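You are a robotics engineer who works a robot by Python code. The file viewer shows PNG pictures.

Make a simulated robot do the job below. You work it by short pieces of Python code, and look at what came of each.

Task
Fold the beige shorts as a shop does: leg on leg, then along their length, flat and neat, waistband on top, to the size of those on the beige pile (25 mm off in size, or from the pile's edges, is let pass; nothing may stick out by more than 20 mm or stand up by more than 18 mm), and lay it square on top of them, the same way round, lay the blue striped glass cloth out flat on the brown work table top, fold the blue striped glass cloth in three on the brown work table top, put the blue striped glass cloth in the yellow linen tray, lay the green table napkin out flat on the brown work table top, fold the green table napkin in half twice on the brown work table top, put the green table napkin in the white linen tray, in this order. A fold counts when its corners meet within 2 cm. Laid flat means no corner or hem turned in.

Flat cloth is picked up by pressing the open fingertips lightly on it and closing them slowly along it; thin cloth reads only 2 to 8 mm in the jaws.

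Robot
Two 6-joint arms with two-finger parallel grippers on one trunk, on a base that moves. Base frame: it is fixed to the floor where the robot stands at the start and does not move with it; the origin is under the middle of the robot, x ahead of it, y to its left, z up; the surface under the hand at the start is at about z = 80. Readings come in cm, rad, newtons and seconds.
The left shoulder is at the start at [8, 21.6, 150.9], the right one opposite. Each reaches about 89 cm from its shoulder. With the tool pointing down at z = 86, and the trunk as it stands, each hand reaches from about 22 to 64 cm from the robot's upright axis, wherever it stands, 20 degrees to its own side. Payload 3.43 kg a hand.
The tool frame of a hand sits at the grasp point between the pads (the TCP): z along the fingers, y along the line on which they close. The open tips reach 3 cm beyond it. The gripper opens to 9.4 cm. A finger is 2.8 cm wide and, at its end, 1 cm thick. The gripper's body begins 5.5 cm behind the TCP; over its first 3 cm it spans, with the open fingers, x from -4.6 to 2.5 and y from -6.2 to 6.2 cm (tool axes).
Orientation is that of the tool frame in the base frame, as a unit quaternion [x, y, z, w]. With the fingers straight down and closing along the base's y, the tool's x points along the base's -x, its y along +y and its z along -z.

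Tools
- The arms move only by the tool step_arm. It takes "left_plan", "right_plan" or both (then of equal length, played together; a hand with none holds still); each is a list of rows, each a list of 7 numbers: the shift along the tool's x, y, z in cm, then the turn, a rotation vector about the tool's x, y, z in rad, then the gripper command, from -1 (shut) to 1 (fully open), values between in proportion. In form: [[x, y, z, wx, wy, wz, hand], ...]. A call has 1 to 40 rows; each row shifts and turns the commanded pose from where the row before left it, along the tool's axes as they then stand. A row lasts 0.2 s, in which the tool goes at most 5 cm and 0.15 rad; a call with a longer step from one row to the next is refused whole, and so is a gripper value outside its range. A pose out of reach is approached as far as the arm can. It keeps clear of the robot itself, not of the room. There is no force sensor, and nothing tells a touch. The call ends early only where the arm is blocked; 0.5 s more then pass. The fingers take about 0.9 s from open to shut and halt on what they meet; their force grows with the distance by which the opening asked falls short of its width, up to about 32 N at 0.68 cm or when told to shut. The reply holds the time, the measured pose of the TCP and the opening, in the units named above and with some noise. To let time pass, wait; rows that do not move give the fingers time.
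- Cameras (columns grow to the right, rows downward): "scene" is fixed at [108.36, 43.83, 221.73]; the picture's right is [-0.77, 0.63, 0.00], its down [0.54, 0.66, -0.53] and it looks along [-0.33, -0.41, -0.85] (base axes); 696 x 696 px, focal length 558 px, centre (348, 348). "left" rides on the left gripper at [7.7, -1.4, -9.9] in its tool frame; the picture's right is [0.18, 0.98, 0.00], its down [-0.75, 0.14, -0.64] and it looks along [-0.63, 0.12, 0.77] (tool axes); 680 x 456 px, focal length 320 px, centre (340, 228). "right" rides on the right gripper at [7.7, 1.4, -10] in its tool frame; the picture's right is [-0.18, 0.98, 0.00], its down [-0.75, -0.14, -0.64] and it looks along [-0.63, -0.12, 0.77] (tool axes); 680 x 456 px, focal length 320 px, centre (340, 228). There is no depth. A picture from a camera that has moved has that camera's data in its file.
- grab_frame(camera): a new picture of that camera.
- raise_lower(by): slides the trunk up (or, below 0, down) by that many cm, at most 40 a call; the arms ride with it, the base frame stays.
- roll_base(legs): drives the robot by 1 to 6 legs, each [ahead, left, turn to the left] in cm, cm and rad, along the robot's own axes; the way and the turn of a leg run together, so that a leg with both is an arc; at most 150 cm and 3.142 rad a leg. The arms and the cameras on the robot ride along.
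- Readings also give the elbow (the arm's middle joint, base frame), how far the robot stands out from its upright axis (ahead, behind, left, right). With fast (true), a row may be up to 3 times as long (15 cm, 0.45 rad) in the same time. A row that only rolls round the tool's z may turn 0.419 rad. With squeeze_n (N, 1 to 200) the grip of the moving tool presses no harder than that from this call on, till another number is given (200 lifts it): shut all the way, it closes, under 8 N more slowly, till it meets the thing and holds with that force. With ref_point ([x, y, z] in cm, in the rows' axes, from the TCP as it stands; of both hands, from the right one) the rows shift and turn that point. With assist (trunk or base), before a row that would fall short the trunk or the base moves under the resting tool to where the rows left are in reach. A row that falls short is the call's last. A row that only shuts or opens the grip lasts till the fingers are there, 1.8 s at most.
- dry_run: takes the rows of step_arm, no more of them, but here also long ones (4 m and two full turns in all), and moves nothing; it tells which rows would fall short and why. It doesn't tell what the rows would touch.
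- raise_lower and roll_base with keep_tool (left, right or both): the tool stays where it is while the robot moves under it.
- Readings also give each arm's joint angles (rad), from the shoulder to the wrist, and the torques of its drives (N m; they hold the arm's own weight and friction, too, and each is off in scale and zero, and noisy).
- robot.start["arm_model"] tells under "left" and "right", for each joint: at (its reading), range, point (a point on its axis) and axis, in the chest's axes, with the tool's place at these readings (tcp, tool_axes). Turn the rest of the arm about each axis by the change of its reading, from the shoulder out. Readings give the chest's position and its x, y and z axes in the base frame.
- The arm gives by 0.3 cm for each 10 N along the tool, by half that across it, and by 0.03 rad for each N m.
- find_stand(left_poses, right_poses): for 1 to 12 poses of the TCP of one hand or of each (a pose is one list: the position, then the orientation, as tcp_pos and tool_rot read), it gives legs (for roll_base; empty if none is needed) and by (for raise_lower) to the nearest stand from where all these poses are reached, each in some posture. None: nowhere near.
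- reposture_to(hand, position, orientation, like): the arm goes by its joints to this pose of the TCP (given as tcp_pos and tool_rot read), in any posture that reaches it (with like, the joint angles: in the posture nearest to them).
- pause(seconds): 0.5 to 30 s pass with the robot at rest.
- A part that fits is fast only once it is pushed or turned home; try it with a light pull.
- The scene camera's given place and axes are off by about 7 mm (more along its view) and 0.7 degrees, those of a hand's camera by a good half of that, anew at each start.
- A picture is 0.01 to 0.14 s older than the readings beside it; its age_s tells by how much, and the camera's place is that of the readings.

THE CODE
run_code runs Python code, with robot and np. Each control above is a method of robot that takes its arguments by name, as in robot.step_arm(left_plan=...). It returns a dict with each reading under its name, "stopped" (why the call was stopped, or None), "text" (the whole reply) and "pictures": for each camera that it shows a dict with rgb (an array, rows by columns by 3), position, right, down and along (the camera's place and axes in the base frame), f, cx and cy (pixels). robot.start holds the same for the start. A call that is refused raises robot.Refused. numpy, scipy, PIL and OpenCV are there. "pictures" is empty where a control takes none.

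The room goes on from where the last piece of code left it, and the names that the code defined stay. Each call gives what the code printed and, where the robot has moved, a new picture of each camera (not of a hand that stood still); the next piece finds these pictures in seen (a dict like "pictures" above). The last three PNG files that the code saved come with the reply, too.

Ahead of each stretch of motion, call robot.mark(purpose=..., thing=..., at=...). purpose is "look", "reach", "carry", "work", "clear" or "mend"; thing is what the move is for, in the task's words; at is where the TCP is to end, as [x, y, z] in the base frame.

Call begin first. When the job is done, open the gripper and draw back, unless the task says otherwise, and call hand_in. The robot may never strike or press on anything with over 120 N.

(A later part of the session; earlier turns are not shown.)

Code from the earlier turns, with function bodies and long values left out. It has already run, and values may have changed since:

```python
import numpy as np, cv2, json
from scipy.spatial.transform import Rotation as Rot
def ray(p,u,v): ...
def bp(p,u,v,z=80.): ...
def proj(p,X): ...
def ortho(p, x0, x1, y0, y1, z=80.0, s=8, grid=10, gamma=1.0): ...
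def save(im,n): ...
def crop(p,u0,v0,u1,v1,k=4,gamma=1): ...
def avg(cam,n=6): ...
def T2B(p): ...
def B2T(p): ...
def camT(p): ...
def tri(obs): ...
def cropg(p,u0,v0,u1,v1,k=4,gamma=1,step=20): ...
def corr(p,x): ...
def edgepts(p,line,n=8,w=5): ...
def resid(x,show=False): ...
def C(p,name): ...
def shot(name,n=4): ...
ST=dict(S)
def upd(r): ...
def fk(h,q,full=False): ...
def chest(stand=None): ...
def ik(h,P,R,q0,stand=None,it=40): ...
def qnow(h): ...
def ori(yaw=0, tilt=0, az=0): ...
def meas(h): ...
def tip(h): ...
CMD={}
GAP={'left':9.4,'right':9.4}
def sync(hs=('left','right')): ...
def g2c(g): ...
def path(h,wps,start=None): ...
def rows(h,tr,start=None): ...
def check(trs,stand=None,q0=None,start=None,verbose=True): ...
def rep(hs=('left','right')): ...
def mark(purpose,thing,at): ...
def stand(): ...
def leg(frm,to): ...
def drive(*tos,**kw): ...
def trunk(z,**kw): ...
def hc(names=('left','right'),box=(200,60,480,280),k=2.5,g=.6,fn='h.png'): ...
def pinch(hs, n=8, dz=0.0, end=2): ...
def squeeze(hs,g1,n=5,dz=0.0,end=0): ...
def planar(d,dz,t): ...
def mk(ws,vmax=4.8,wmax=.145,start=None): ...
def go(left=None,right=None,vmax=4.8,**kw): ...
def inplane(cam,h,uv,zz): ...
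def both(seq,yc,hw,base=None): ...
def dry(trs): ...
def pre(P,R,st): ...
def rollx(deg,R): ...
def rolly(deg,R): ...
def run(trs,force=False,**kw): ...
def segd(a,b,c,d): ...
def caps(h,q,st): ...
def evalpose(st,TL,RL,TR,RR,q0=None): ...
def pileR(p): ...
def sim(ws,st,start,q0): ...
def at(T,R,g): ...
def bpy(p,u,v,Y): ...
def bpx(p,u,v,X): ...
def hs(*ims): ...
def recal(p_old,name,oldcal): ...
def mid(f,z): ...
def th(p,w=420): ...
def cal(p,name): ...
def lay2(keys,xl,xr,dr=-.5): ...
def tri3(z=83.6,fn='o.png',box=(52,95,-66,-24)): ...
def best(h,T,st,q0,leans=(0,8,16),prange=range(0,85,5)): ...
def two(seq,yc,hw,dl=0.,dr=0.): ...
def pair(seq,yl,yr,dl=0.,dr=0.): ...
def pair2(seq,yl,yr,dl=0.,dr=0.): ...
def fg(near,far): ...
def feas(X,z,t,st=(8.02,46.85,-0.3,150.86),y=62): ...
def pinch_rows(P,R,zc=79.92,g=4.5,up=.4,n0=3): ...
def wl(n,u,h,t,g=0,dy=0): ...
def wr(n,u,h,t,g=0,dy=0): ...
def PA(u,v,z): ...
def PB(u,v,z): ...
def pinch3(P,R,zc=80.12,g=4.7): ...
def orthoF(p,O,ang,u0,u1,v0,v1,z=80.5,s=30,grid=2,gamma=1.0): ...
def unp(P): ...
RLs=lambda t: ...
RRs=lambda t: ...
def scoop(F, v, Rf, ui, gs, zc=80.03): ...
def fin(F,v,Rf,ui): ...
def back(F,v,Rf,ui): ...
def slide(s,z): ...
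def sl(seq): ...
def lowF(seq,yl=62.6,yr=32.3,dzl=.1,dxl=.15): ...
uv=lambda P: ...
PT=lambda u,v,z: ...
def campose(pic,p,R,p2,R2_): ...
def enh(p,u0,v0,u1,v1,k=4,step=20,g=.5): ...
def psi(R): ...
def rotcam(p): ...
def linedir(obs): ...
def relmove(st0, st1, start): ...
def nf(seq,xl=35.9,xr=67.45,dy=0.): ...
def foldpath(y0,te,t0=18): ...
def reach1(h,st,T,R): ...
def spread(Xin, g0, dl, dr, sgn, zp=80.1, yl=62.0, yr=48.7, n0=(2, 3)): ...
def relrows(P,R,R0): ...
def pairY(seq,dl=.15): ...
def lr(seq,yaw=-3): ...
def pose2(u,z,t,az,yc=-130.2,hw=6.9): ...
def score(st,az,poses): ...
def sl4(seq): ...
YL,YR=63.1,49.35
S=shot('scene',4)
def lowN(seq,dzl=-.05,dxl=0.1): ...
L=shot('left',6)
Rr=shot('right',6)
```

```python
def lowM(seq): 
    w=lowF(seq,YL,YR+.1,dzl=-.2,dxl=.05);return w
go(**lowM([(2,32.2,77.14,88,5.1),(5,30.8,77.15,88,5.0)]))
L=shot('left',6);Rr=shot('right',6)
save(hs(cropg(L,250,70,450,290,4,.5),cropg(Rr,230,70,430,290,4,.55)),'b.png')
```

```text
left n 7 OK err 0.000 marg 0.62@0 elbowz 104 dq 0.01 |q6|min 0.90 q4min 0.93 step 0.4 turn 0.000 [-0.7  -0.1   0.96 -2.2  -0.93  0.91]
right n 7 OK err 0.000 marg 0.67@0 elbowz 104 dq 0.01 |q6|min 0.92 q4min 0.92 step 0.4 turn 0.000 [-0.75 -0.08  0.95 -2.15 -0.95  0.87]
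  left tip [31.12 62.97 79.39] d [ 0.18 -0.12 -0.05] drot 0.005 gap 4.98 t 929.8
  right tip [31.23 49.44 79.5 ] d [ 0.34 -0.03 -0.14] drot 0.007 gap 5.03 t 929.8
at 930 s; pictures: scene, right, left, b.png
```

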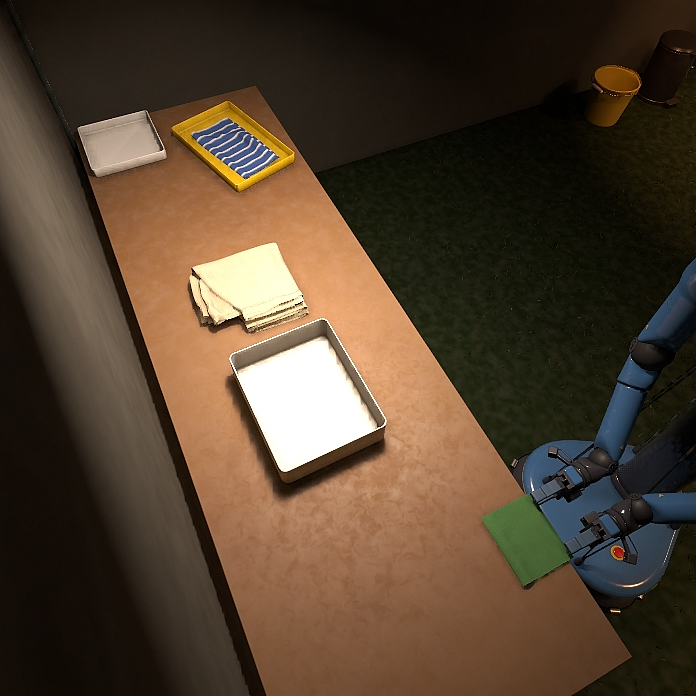

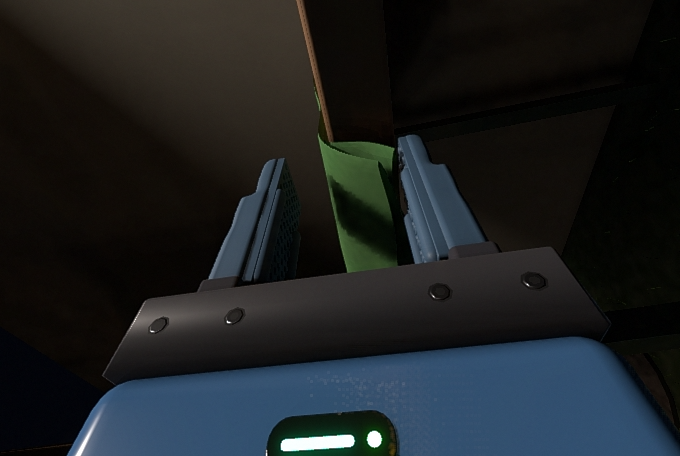

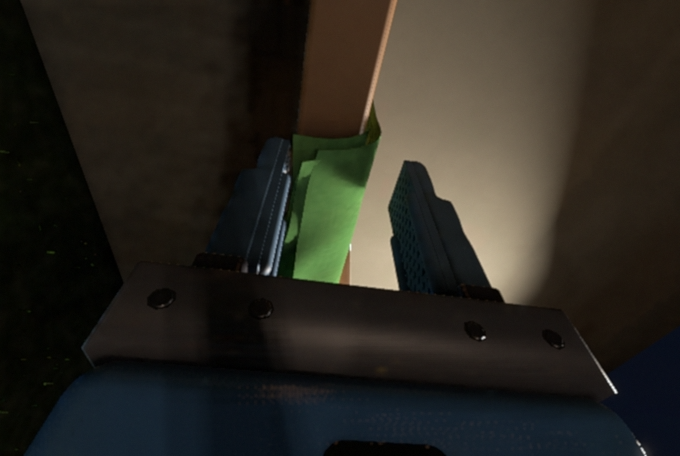

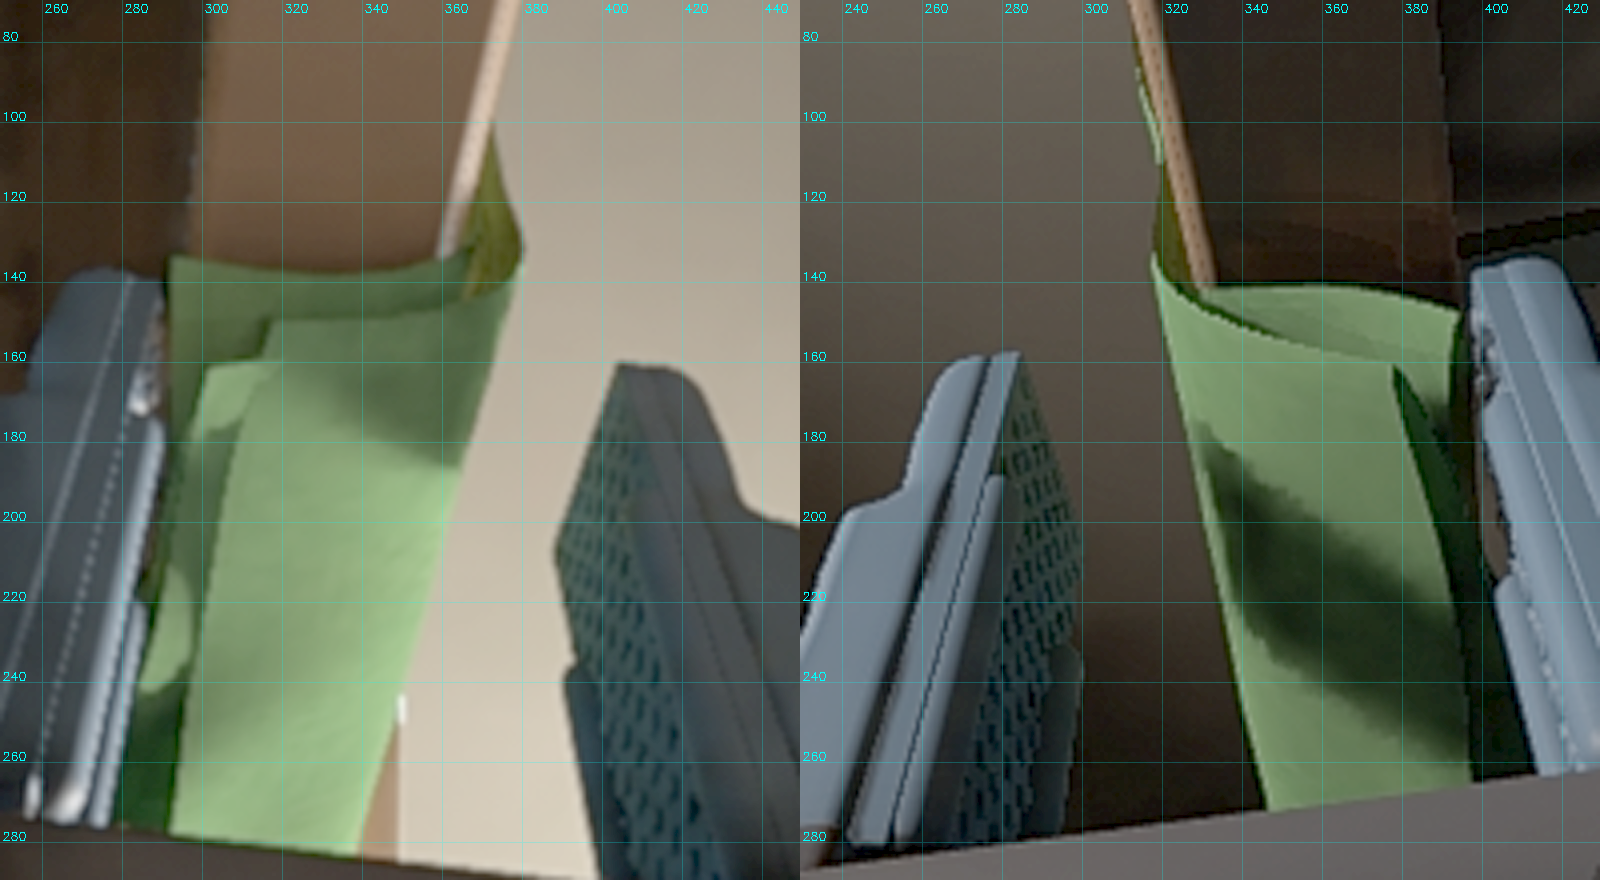

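```python
print(bpy(L,292,133,65.8).round(2),bpy(Rr,394,148,47.4).round(2))
def lowM(seq): return lowF(seq,YL+.05,YR+.05,dzl=-.1,dxl=.12)
go(**lowM([(2,30.1,77.5,88,4.6),(2,29.65,78.1,88,4.1),(2,29.4,78.95,88,3.4),(3,29.3,80.05,88,2.5)]))
L=shot('left',6);Rr=shot('right',6)
save(hs(cropg(L,250,70,450,290,4,.5),cropg(Rr,230,70,430,290,4,.55)),'b.png')
```

```text
[29.1  65.8  77.34] [29.1  47.4  77.29]
left n 9 OK err 0.000 marg 0.67@0 elbowz 104 dq 0.02 |q6|min 0.91 q4min 0.98 step 0.4 turn 0.000 [-0.75 -0.18  1.11 -2.11 -0.91  0.81]
right n 9 OK err 0.000 marg 0.72@0 elbowz 104 dq 0.02 |q6|min 0.95 q4min 0.97 step 0.4 turn 0.000 [-0.8  -0.16  1.1  -2.06 -0.95  0.78]
  left tip [29.61 63.21 81.2 ] d [0.15 0.07 0.01] drot 0.006 gap 2.46 t 932.0
  right tip [29.63 49.4  81.19] d [ 0.29 -0.01 -0.12] drot 0.006 gap 2.47 t 932.0
at 932 s; pictures: scene, right, left, b.png
```

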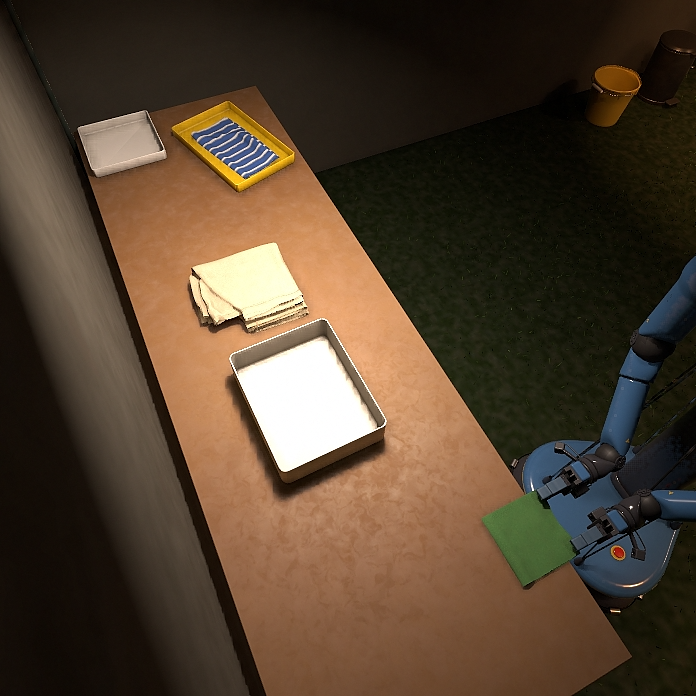

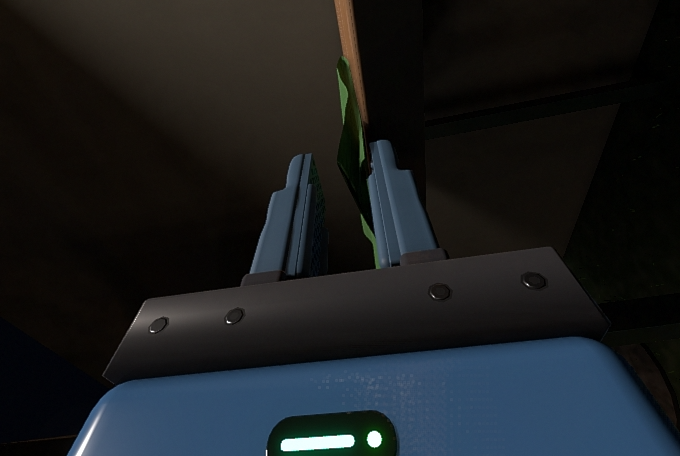

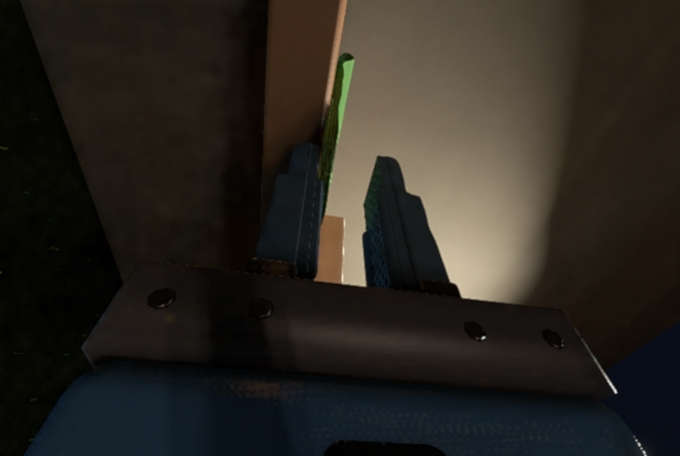

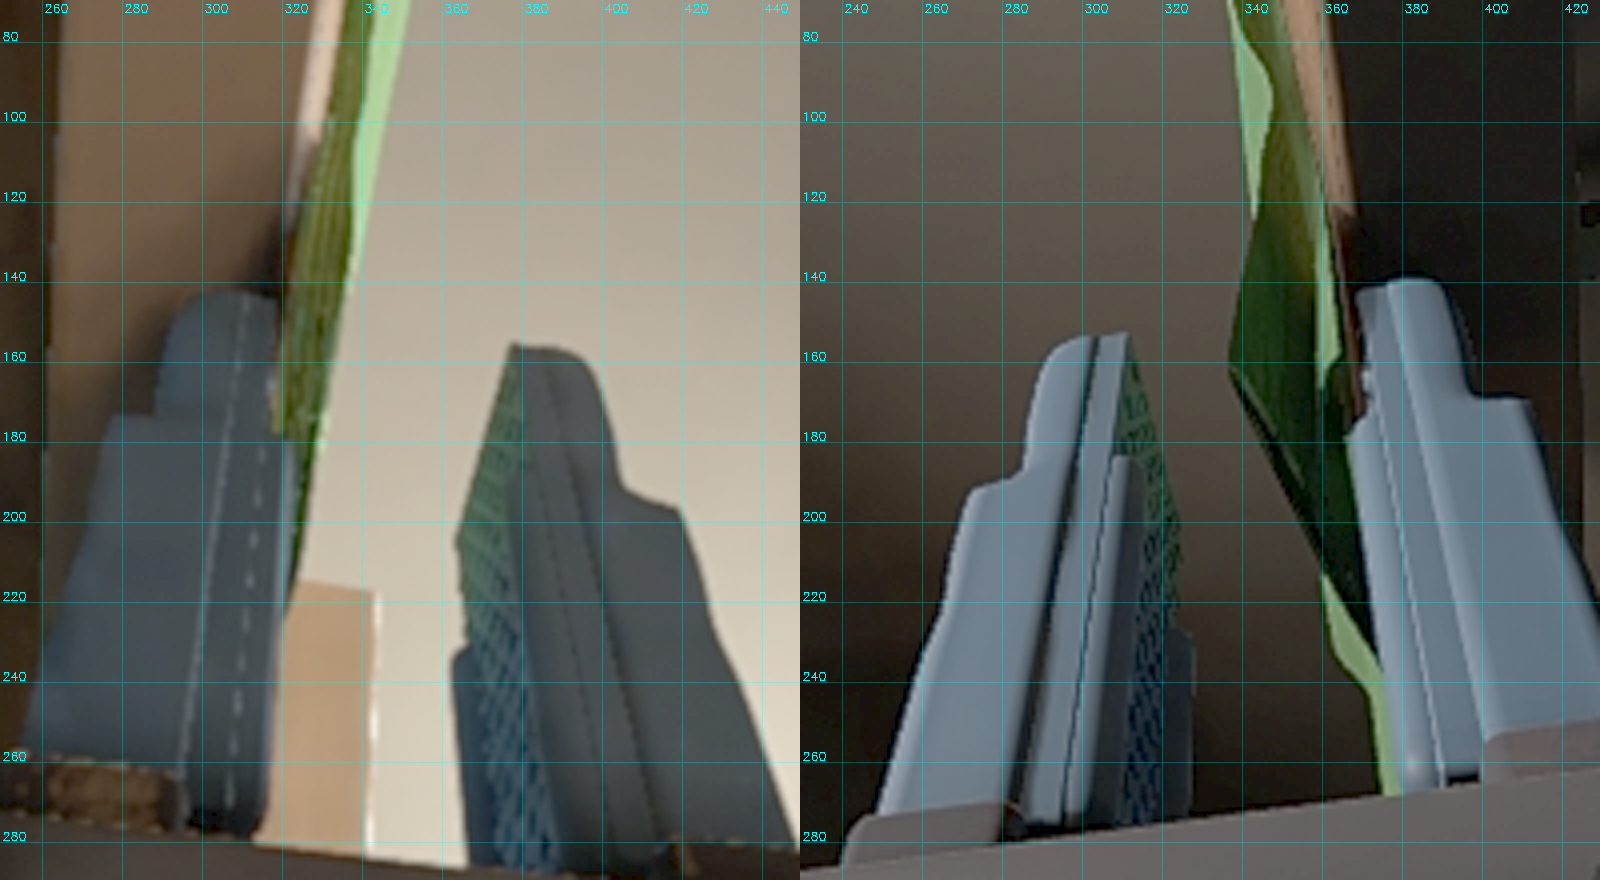

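```python
go(**lowM([(4,29.25,80.2,88,1.0),(2,29.25,80.35,88,0),(3,29.25,80.45,88,0)]))
mark('carry','green table napkin',[28.5,63.1,88])
YL,YR=63.15,49.4
go(**pair([(3,29.7,83,86,0),(4,31.3,87.5,82,0)],YL,YR,dl=.12))
L=shot('left',6);Rr=shot('right',6);S=shot('scene',6)
save(hs(cropg(L,220,40,420,240,4,.5),cropg(Rr,270,40,470,240,4,.55)),'b.png')
save(crop(S,460,460,620,610,6,.8),'a.png')
```

```text
left n 9 OK err 0.001 marg 0.73@5 elbowz 104 dq 0.01 |q6|min 0.92 q4min 1.05 step 0.2 turn 0.000 [-0.75 -0.16  1.06 -2.13 -0.94  0.84]
right n 9 OK err 0.001 marg 0.78@5 elbowz 104 dq 0.01 |q6|min 0.95 q4min 1.04 step 0.2 turn 0.000 [-0.8  -0.14  1.04 -2.08 -0.97  0.81]
  left tip [29.5  63.   80.23] d [ 0.13 -0.15 -0.1 ] drot 0.005 gap 0.34 t 934.0
  right tip [29.54 49.2  80.4 ] d [ 0.29 -0.21 -0.06] drot 0.006 gap 0.33 t 934.0
left n 7 OK err 0.001 marg 0.76@0 elbowz 104 dq 0.10 |q6|min 0.69 q4min 1.10 step 1.6 turn 0.020 [-0.68 -0.29  1.53 -1.75 -0.69  0.34]
right n 7 OK err 0.000 marg 0.80@0 elbowz 104 dq 0.10 |q6|min 0.73 q4min 1.09 step 1.6 turn 0.020 [-0.73 -0.27  1.52 -1.72 -0.73  0.32]
  left tip [31.62 63.09 87.37] d [ 0.2  -0.06 -0.15] drot 0.007 gap 0.34 t 935.9
  right tip [31.56 49.4  87.5 ] d [ 0.25 -0.01 -0.01] drot 0.005 gap 0.33 t 935.9
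at 936 s; pictures: scene, right, left, b.png, a.png
```

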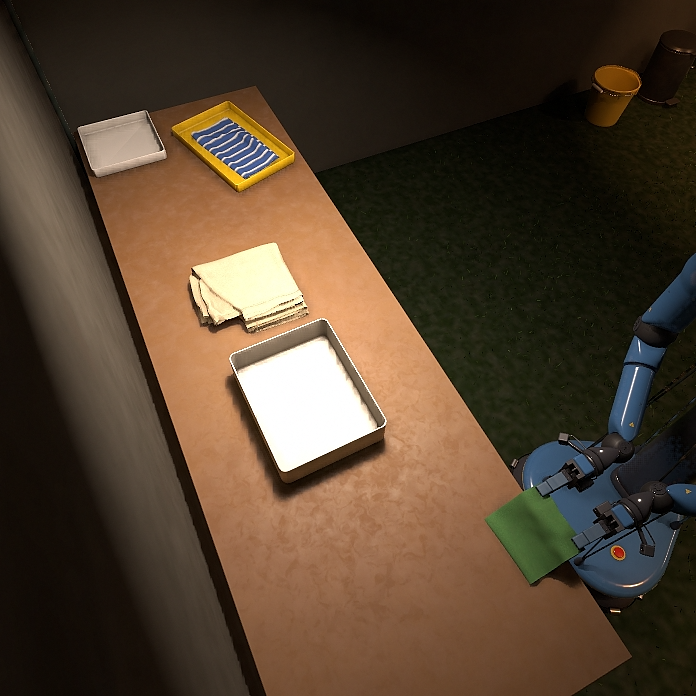

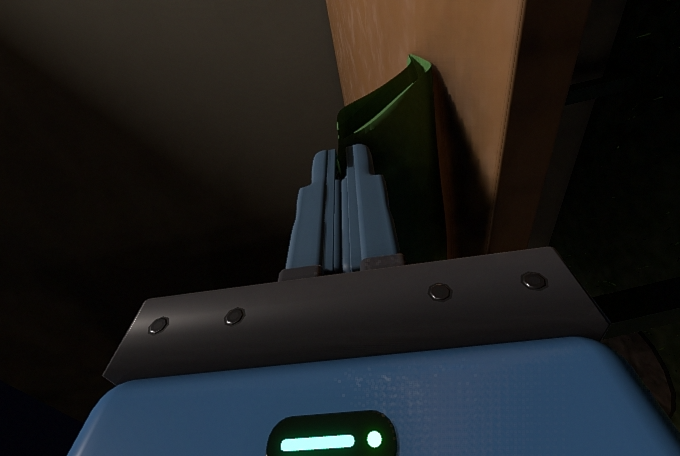

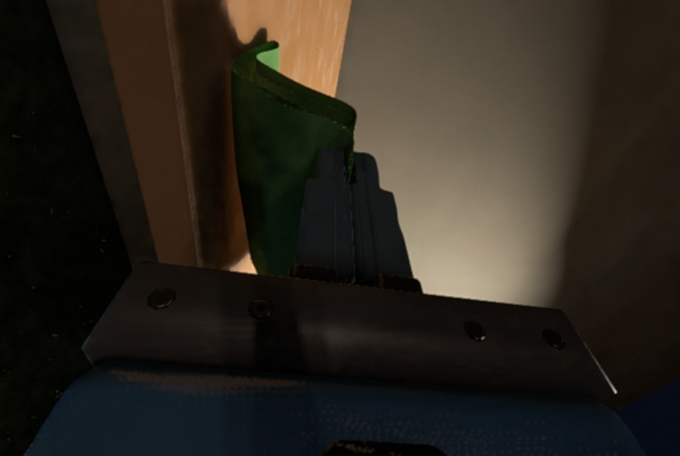

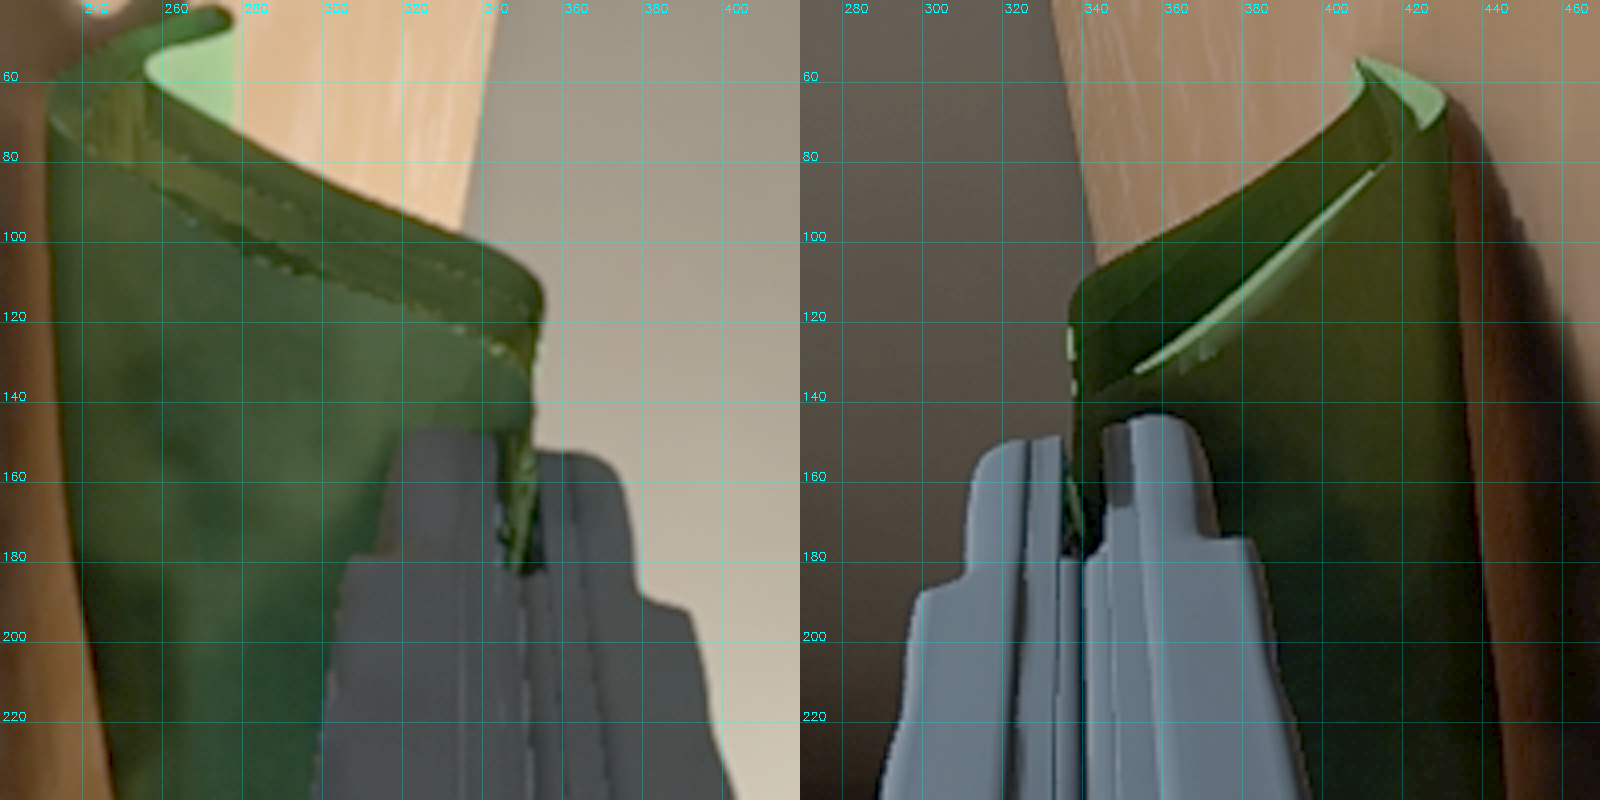

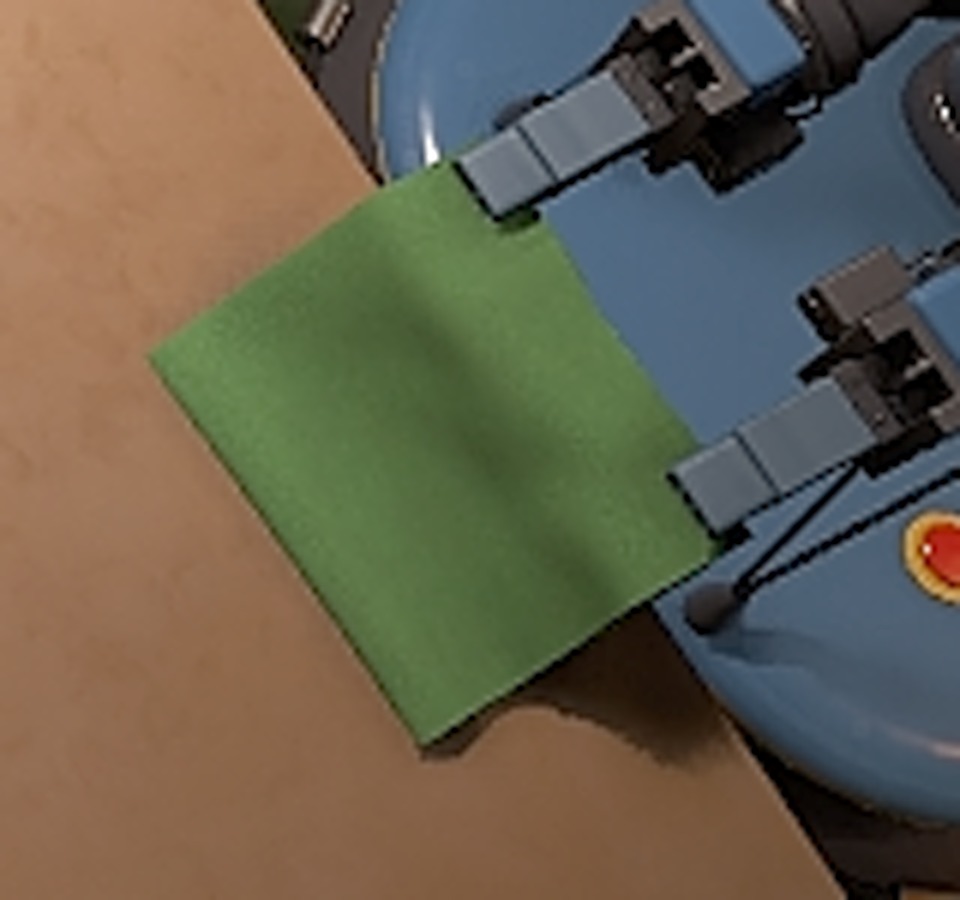

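```python
s0=stand();q0={h:qnow(h) for h in('left','right')};start={h:(CMD[h][0],CMD[h][1],GAP[h]) for h in q0};print(s0,ST['trunk travel left (down, up)'])
st0=(s0[0],s0[1],np.degrees(s0[2]),s0[3])
s1,q1=sim(pair([(5,35,96,78,0),(6,46,111,76,0),(8,62,126,75,0)],YL,YR),st0,start,q0)
def moved(s,a,b):
    Rz=Rot.from_euler('z',b[2]-a[2],degrees=True).as_matrix()
    return {h:(Rz@(s[h][0]-[a[0],a[1],0])+[b[0],b[1],b[3]-a[3]],Rz@s[h][1],s[h][2]) for h in s}
def trw(seq,az=0,yc=-130.4,hw=6.87,xc=90.2):
    W={'left':[],'right':[]};a=np.radians(az);eu=np.array([np.cos(a),np.sin(a),0]);ev=np.array([-np.sin(a),np.cos(a),0])
    for n,u,z,t,g in seq:
        c=np.array([xc,yc,z])+u*eu
        W['left'].append((n,c+hw*ev,ori(-90+az,t,az),g));W['right'].append((n,c-hw*ev,ori(90+az,t,az),g))
    return W
for st in((9,-110,-11,118),(9,-111,-10,120)):
    s2=moved(s1,st0,st);print(st,[(s2[h][0]+3*s2[h][1][:,2]).round(1) for h in s2])
    s3,q3=sim(trw([(7,7.5,99,75,0),(3,8,95.5,75,0),(3,4,93,68,0),(4,-1.5,87.5,55,0),(4,-5.7,81.9,42,0),(4,-8.2,82.4,40,2),(4,-8,90,35,3)]),st,s2,q1)
    s_=(st[0],st[1],np.radians(st[2]),st[3])
    for h in q3:
        for nm,q in(('carry',q1[h]),('end',q3[h])):
            print(h,nm,[(np.round(a).tolist(),np.round(b).tolist(),r) for a,b,r in caps(h,q,s_)][:2])
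```

```text
[-1.70925010e+01  5.56058595e+01  1.10372222e-04  1.40140000e+02] [-73.2, 10.8]
left n 19 OK err 0.000 marg 0.53@9 elbowz 104 dq 0.18 |q6|min 0.62 q4min 1.57 step 3.7 turn 0.016 [-0.28  0.64  1.68 -0.32 -1.04 -1.33]
right n 19 OK err 0.000 marg 0.55@9 elbowz 104 dq 0.16 |q6|min 0.66 q4min 1.55 step 3.7 turn 0.016 [-0.31  0.65  1.66 -0.35 -1.04 -1.31]
(9, -110, -11, 118) [array([  88.1, -117.7,  103.9]), array([  85.5, -131.2,  103.9])]
left n 29 OK err 0.001 marg 0.42@28 elbowz 91 dq 0.16 |q6|min 0.68 q4min 0.76 step 2.6 turn 0.063 [-0.41  0.82  1.29 -0.33 -1.59 -1.06]
right n 29 OK err 0.001 marg 0.45@28 elbowz 91 dq 0.15 |q6|min 0.46 q4min 0.85 step 3.0 turn 0.063 [-0.11  0.77  1.4   0.05 -1.56 -1.64]
left carry [([21.0, -90.0, 118.0], [43.0, -102.0, 91.0], 5), ([43.0, -102.0, 91.0], [66.0, -113.0, 110.0], 4.3)]
left end [([21.0, -90.0, 118.0], [45.0, -107.0, 96.0], 5), ([45.0, -107.0, 96.0], [69.0, -124.0, 109.0], 4.3)]
right carry [([13.0, -133.0, 118.0], [37.0, -130.0, 91.0], 5), ([37.0, -130.0, 91.0], [63.0, -127.0, 110.0], 4.3)]
right end [([13.0, -133.0, 118.0], [40.0, -135.0, 95.0], 5), ([40.0, -135.0, 95.0], [69.0, -137.0, 109.0], 4.3)]
(9, -111, -10, 120) [array([  88.2, -117.3,  105.9]), array([  85.8, -130.9,  105.9])]
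left n 29 OK err 0.001 marg 0.46@28 elbowz 93 dq 0.17 |q6|min 0.64 q4min 0.71 step 2.7 turn 0.063 [-0.42  0.79  1.28 -0.33 -1.55 -1.06]
right n 29 OK err 0.001 marg 0.48@28 elbowz 92 dq 0.15 |q6|min 0.43 q4min 0.84 step 3.1 turn 0.063 [-0.11  0.73  1.4   0.04 -1.52 -1.63]
left carry [([21.0, -91.0, 120.0], [43.0, -102.0, 93.0], 5), ([43.0, -102.0, 93.0], [66.0, -113.0, 112.0], 4.3)]
left end [([21.0, -91.0, 120.0], [44.0, -107.0, 97.0], 5), ([44.0, -107.0, 97.0], [69.0, -124.0, 109.0], 4.3)]
right carry [([13.0, -134.0, 120.0], [38.0, -130.0, 93.0], 5), ([38.0, -130.0, 93.0], [63.0, -127.0, 112.0], 4.3)]
right end [([13.0, -134.0, 120.0], [40.0, -135.0, 95.0], 5), ([40.0, -135.0, 95.0], [69.0, -137.0, 109.0], 4.3)]
at 936 s; pictures: none, as the robot has not moved
```

```python
mark('carry','green table napkin',[85.3,-117,106.7])
go(**pair([(5,35,96,78,0),(6,46,111,76,0),(8,61,126,75,0)],YL,YR,dl=.12))
drive((-6,-40,0),(9,-111,-10));rep()
S=shot('scene',6);L=shot('left',3);Rr=shot('right',3)
save(crop(S,40,0,400,260,3,.8),'a.png')
```

```text
left n 19 OK err 0.000 marg 0.54@9 elbowz 104 dq 0.18 |q6|min 0.61 q4min 1.57 step 3.5 turn 0.016 [-0.29  0.62  1.71 -0.32 -1.06 -1.33]
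right n 19 OK err 0.000 marg 0.55@9 elbowz 104 dq 0.16 |q6|min 0.66 q4min 1.55 step 3.5 turn 0.016 [-0.31  0.63  1.7  -0.35 -1.06 -1.31]
  left tip [ 61.34  63.24 125.9 ] d [ 0.22  0.1  -0.11] drot 0.008 gap 0.34 t 940.9
  right tip [ 61.29  49.25 125.82] d [ 0.29 -0.15 -0.18] drot 0.004 gap 0.33 t 940.9
drive [[11.06, -95.61, -0.0], [21.16, -69.51, -0.17]] stopped None stand [   6.2 -109.6] -11.0 deg z 140.1 dt 8.9
  left tip [  84.65 -117.16  125.96] d [0. 0. 0.] drot 0.000 gap 0.34 t 949.8
  right tip [  81.92 -130.81  126.12] d [0. 0. 0.] drot 0.000 gap 0.33 t 949.8
at 951 s; pictures: scene, right, left, a.png
```

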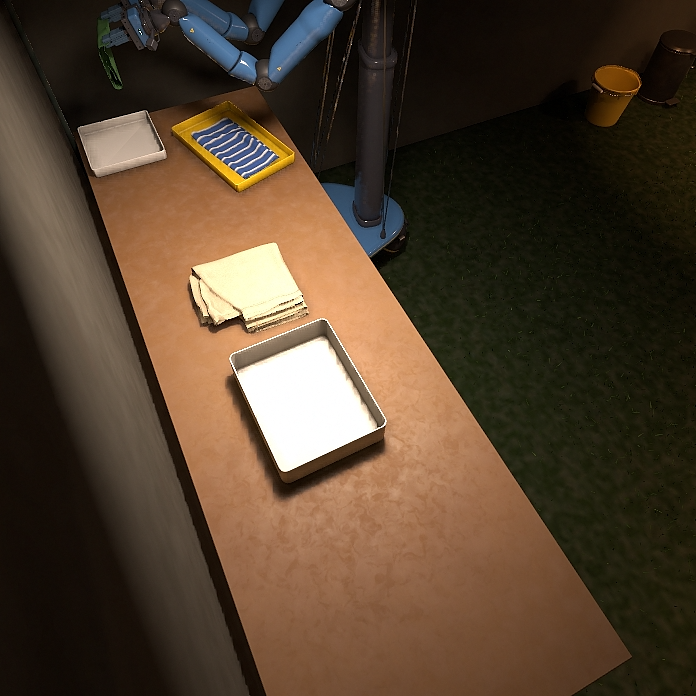

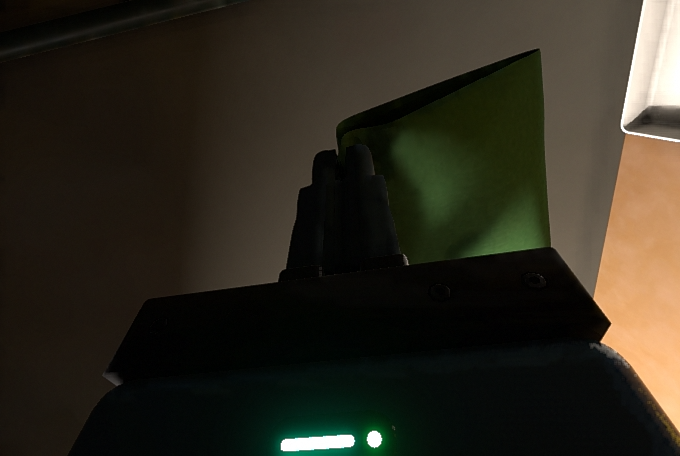

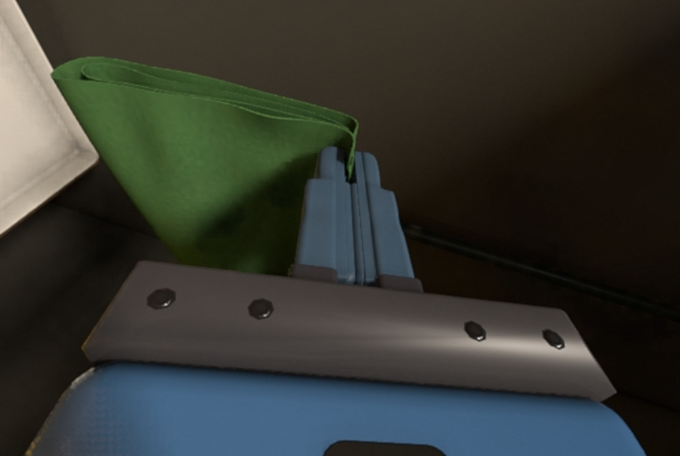

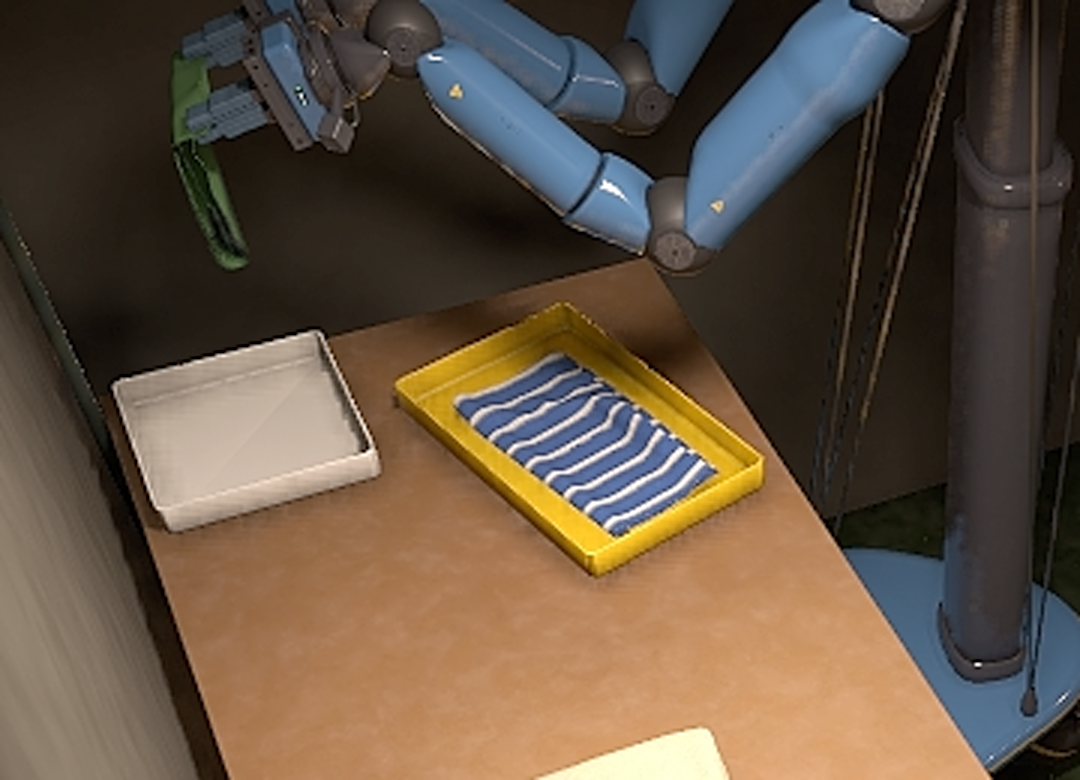

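```python
s0=stand();q0={h:qnow(h) for h in('left','right')};start={h:(CMD[h][0],CMD[h][1],GAP[h]) for h in q0};st0=(s0[0],s0[1],np.degrees(s0[2]),s0[3])
S=shot('scene',12);save(cropg(S,70,100,180,190,10,1.,10),'a.png')
print('hand cams: R far-left corner',bp(Rr,622,129,83.5).round(1),'L far-right',bp(L,100,159,83.5).round(1))
print('scene',[bp(S,u,v,83.5).round(1) for u,v in((77,127),(146.5,110),(165.5,150),(94,171))])
for st in((s0[0],s0[1],st0[2],117),(s0[0],s0[1],st0[2],119),(9,-111,-10,119)):
    print(np.round(st,1));s2=moved(start,st0,st)
    s3,q3=sim(trw([(7,7.5,99,75,0),(3,8,95.5,75,0),(3,4,93,68,0),(4,-1.5,87.5,55,0),(4,-5.7,81.9,42,0),(4,-8.2,82.4,40,2),(4,-8,90,35,3)]),st,s2,q0)
```

```text
hand cams: R far-left corner [ 103.7 -118.    83.5] L far-right [ 103.3 -145.    83.5]
scene [array([ 103.4, -144.5,   83.5]), array([  76.7, -144.1,   83.5]), array([  76.7, -117.6,   83.5]), array([ 103.1, -116.8,   83.5])]
[   6.2 -109.6  -11.   117. ]
left n 29 OK err 0.001 marg 0.34@9 elbowz 90 dq 0.23 |q6|min 0.57 q4min 0.37 step 3.1 turn 0.063 [-0.39  0.91  1.15 -0.32 -1.53 -1.06]
right n 29 OK err 0.001 marg 0.50@9 elbowz 90 dq 0.21 |q6|min 0.32 q4min 0.53 step 3.7 turn 0.063 [-0.11  0.86  1.25  0.05 -1.5  -1.64]
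[   6.2 -109.6  -11.   119. ]
left n 29 BAD err 0.027 marg 0.22@9 elbowz 92 dq 0.26 |q6|min 0.53 q4min 0.26 step 3.2 turn 0.063 [-0.39  0.89  1.13 -0.32 -1.49 -1.05]
right n 29 OK err 0.001 marg 0.39@9 elbowz 92 dq 0.22 |q6|min 0.24 q4min 0.42 step 3.7 turn 0.063 [-0.11  0.83  1.23  0.05 -1.46 -1.64]
[   9 -111  -10  119]
left n 29 OK err 0.001 marg 0.44@28 elbowz 92 dq 0.17 |q6|min 0.66 q4min 0.74 step 2.7 turn 0.063 [-0.42  0.8   1.29 -0.33 -1.57 -1.07]
right n 29 OK err 0.001 marg 0.46@28 elbowz 91 dq 0.15 |q6|min 0.45 q4min 0.86 step 3.2 turn 0.063 [-0.11  0.74  1.41  0.04 -1.55 -1.63]
at 951 s; pictures: a.png
```

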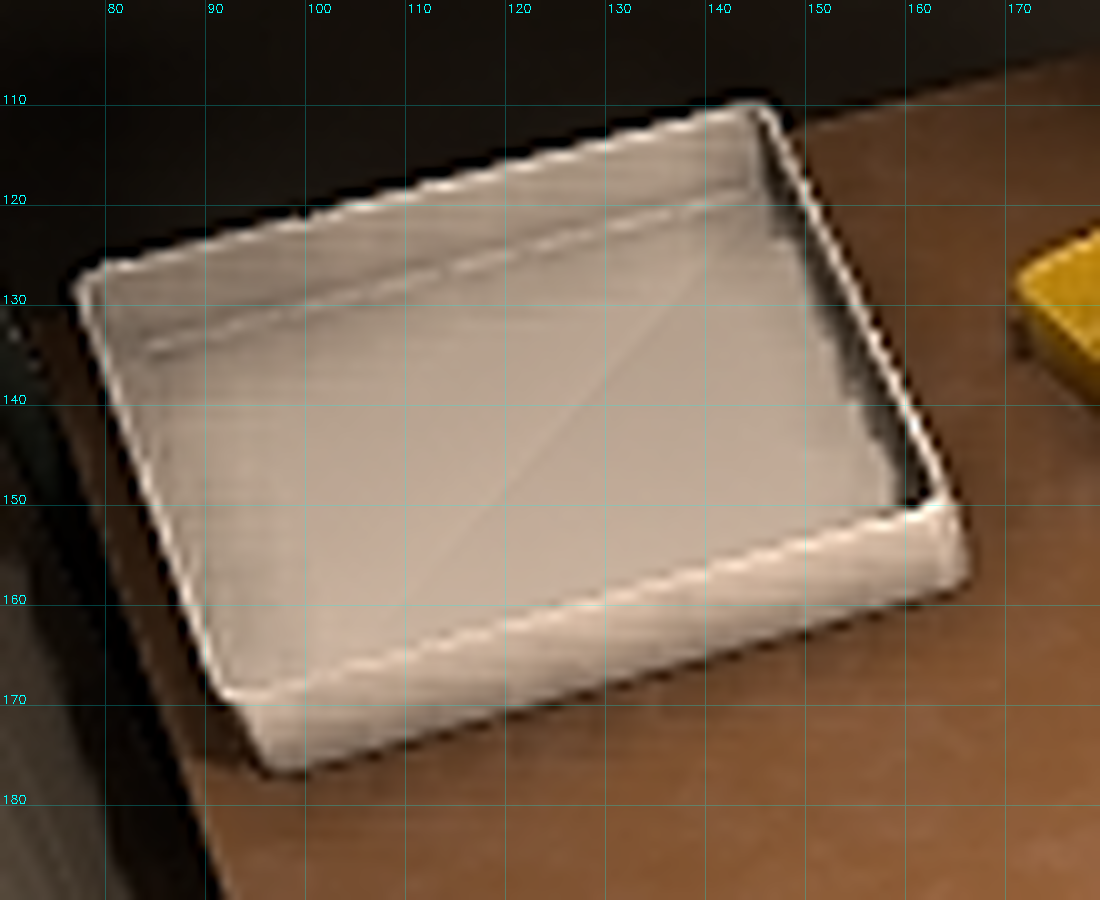

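```python
mark('carry','green table napkin',[93.5,-124,100])
drive((9,-111,-10));trunk(119.5);rep()
s0=stand();q0={h:qnow(h) for h in('left','right')};start={h:(CMD[h][0],CMD[h][1],GAP[h]) for h in q0};st0=(s0[0],s0[1],np.degrees(s0[2]),s0[3])
print(np.linalg.norm(CMD['left'][0]+3*CMD['left'][1][:,2]-CMD['right'][0]-3*CMD['right'][1][:,2]))
go(**trw([(5,2,103,74,0),(6,6.3,98.5,72,0)],yc=-131.1,hw=6.88))
S=shot('scene',8);L=shot('left',4);Rr=shot('right',4)
save(crop(S,50,30,250,190,5,.8),'a.png')
```

```text
drive [[2.98, -0.82, 0.02]] stopped None stand [   9.3 -111.3] -10.0 deg z 140.0 dt 2.8
trunk 119.9 None
  left tip [  87.47 -117.14  105.43] d [0. 0. 0.] drot 0.000 gap 0.34 t 955.8
  right tip [  85.09 -130.97  105.58] d [0. 0. 0.] drot 0.000 gap 0.33 t 955.8
14.028908996194213
left n 11 OK err 0.001 marg 0.86@10 elbowz 93 dq 0.13 |q6|min 0.79 q4min 0.89 step 2.6 turn 0.043 [-0.38  0.93  0.89 -0.78 -0.79 -0.78]
right n 11 OK err 0.001 marg 0.89@0 elbowz 93 dq 0.11 |q6|min 0.64 q4min 1.03 step 2.9 turn 0.042 [-0.11  0.87  1.03  0.11 -0.64 -1.68]
  left tip [  96.54 -124.36   98.37] d [ 0.05 -0.15 -0.12] drot 0.004 gap 0.34 t 959.3
  right tip [  96.31 -137.85   98.3 ] d [-0.19  0.13 -0.19] drot 0.003 gap 0.33 t 959.3
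at 960 s; pictures: scene, right, left, a.png
```

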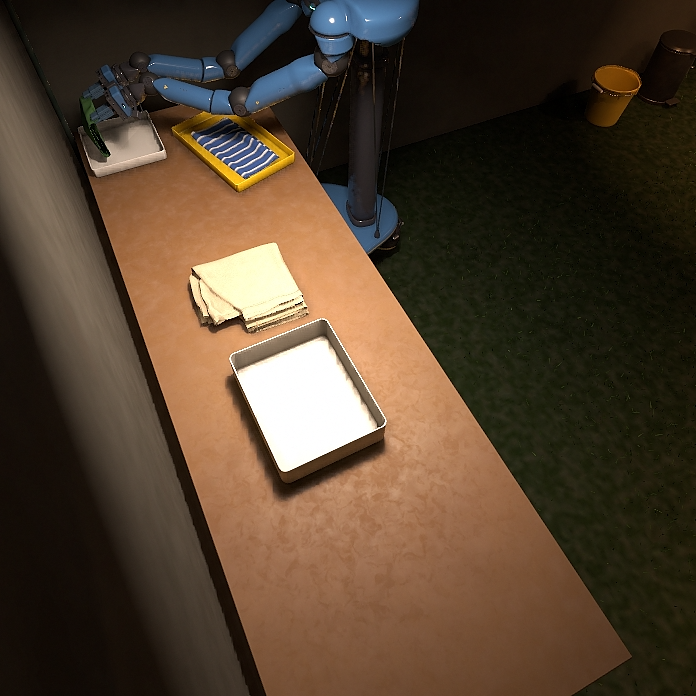

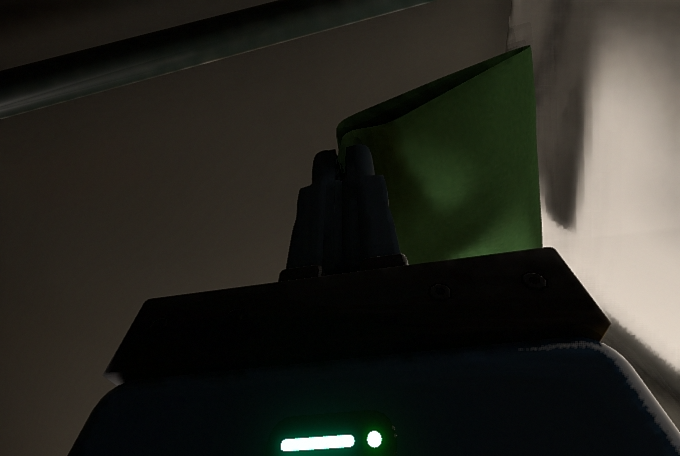

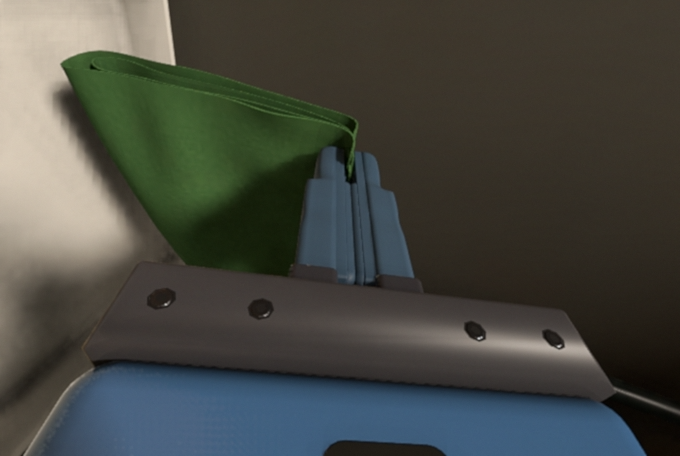

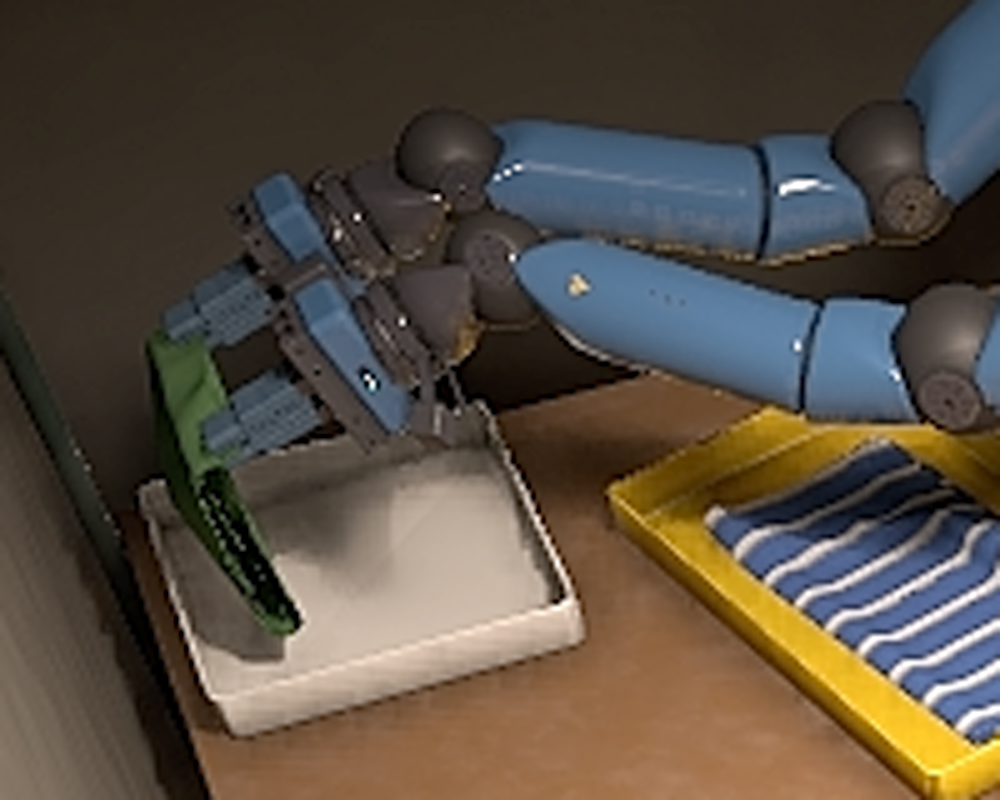

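```python
print('left bottom',tri([(S,106.6,156.6),(L,62,65)]),bpy(L,62,65,-121.9).round(1))
print('right bottom',bpy(Rr,529,46,-139.9).round(1),bpy(Rr,529,46,-139.5).round(1))
print('far rim L',bp(L,168,5,83.5).round(1),bp(L,175,60,83.5).round(1),' R',bp(Rr,511,5,83.5).round(1),bp(Rr,507,50,83.5).round(1))
print('R left wall',bp(Rr,679,372,83.5).round(1),bp(Rr,640,345,83.5).round(1))
save(hs(ortho(L,85,108,-147,-114,80.5,22,2,1.2),ortho(Rr,85,108,-147,-114,80.5,22,2,.8)),'a.png')
```

```text
left bottom (array([  97.16, -123.5 ,   82.85]), array([0.16, 0.16])) [  94.  -121.9   86.9]
right bottom [ 100.5 -139.9   84.9] [ 101.7 -139.5   83.7]
far rim L [ 104.4 -120.9   83.5] [ 104.4 -124.1   83.5]  R [ 104.  -141.5   83.5] [ 103.8 -138.9   83.5]
R left wall [  86.9 -124.4   83.5] [  88.9 -124.    83.5]
at 960 s; pictures: a.png
```

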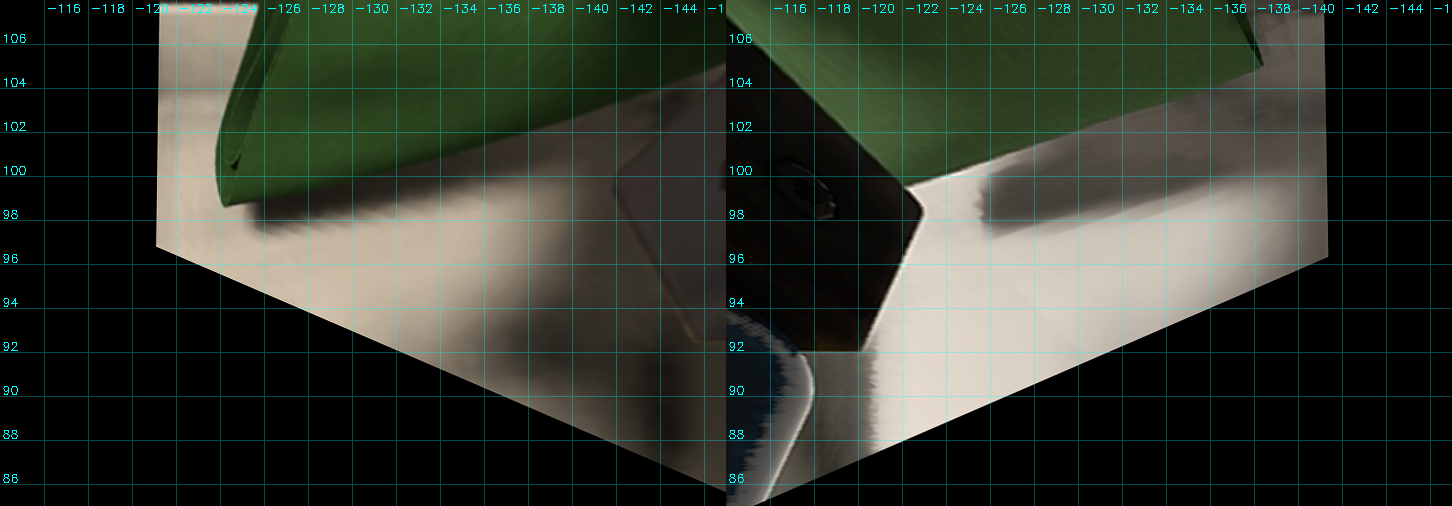

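```python
def tw(seq,yc=-131.4,hw=6.92):
    W={'left':[],'right':[]}
    for n,X,z,t,az,g in seq:
        a=np.radians(az);ev=np.array([-np.sin(a),np.cos(a),0]);c=np.array([X,yc,z])
        W['left'].append((n,c+hw*ev,ori(-90+az,t,az),g));W['right'].append((n,c-hw*ev,ori(90+az,t,az),g))
    return W
seqA=[(5,98.1,97.0,72,-11,0),(2,97.2,95.95,72,-10,0),(2,94.8,94.8,70,-7.5,0),(3,92.3,92.9,65,-5,0)]
seqB=[(3,89.1,89.1,56,-2.5,0),(3,86.3,85.1,46,-1,0),(4,84.4,82.1,40,0,0)]
s0=stand();q0={h:qnow(h) for h in('left','right')};start={h:(CMD[h][0],CMD[h][1],GAP[h]) for h in q0};st0=(s0[0],s0[1],np.degrees(s0[2]),s0[3])
sim(tw(seqA+seqB),st0,start,q0)
mark('carry','green table napkin',[82.5,-124.5,84.4])
go(**tw(seqA))
S=shot('scene',8);L=shot('left',4);Rr=shot('right',4)
save(crop(S,60,60,200,190,7,.8),'a.png')
```

```text
left n 22 OK err 0.001 marg 0.74@4 elbowz 96 dq 0.07 |q6|min 0.56 q4min 0.77 step 1.7 turn 0.061 [-0.42  0.75  1.08 -0.39 -1.24 -0.96]
right n 22 OK err 0.000 marg 0.81@21 elbowz 93 dq 0.10 |q6|min 0.60 q4min 0.96 step 1.5 turn 0.061 [-0.09  0.66  1.23  0.06 -1.2  -1.65]
left n 12 OK err 0.001 marg 0.74@4 elbowz 97 dq 0.07 |q6|min 0.56 q4min 0.77 step 1.5 turn 0.046 [-0.38  0.8   1.07 -0.56 -0.86 -0.97]
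right n 12 OK err 0.001 marg 0.93@4 elbowz 95 dq 0.10 |q6|min 0.60 q4min 0.96 step 1.2 turn 0.046 [-0.13  0.71  1.22 -0.05 -0.8  -1.52]
  left tip [  93.03 -124.62   92.94] d [ 0.13 -0.13  0.04] drot 0.004 gap 0.34 t 962.4
  right tip [  91.49 -138.31   92.77] d [-0.21 -0.03 -0.14] drot 0.004 gap 0.33 t 962.4
at 963 s; pictures: scene, right, left, a.png
```

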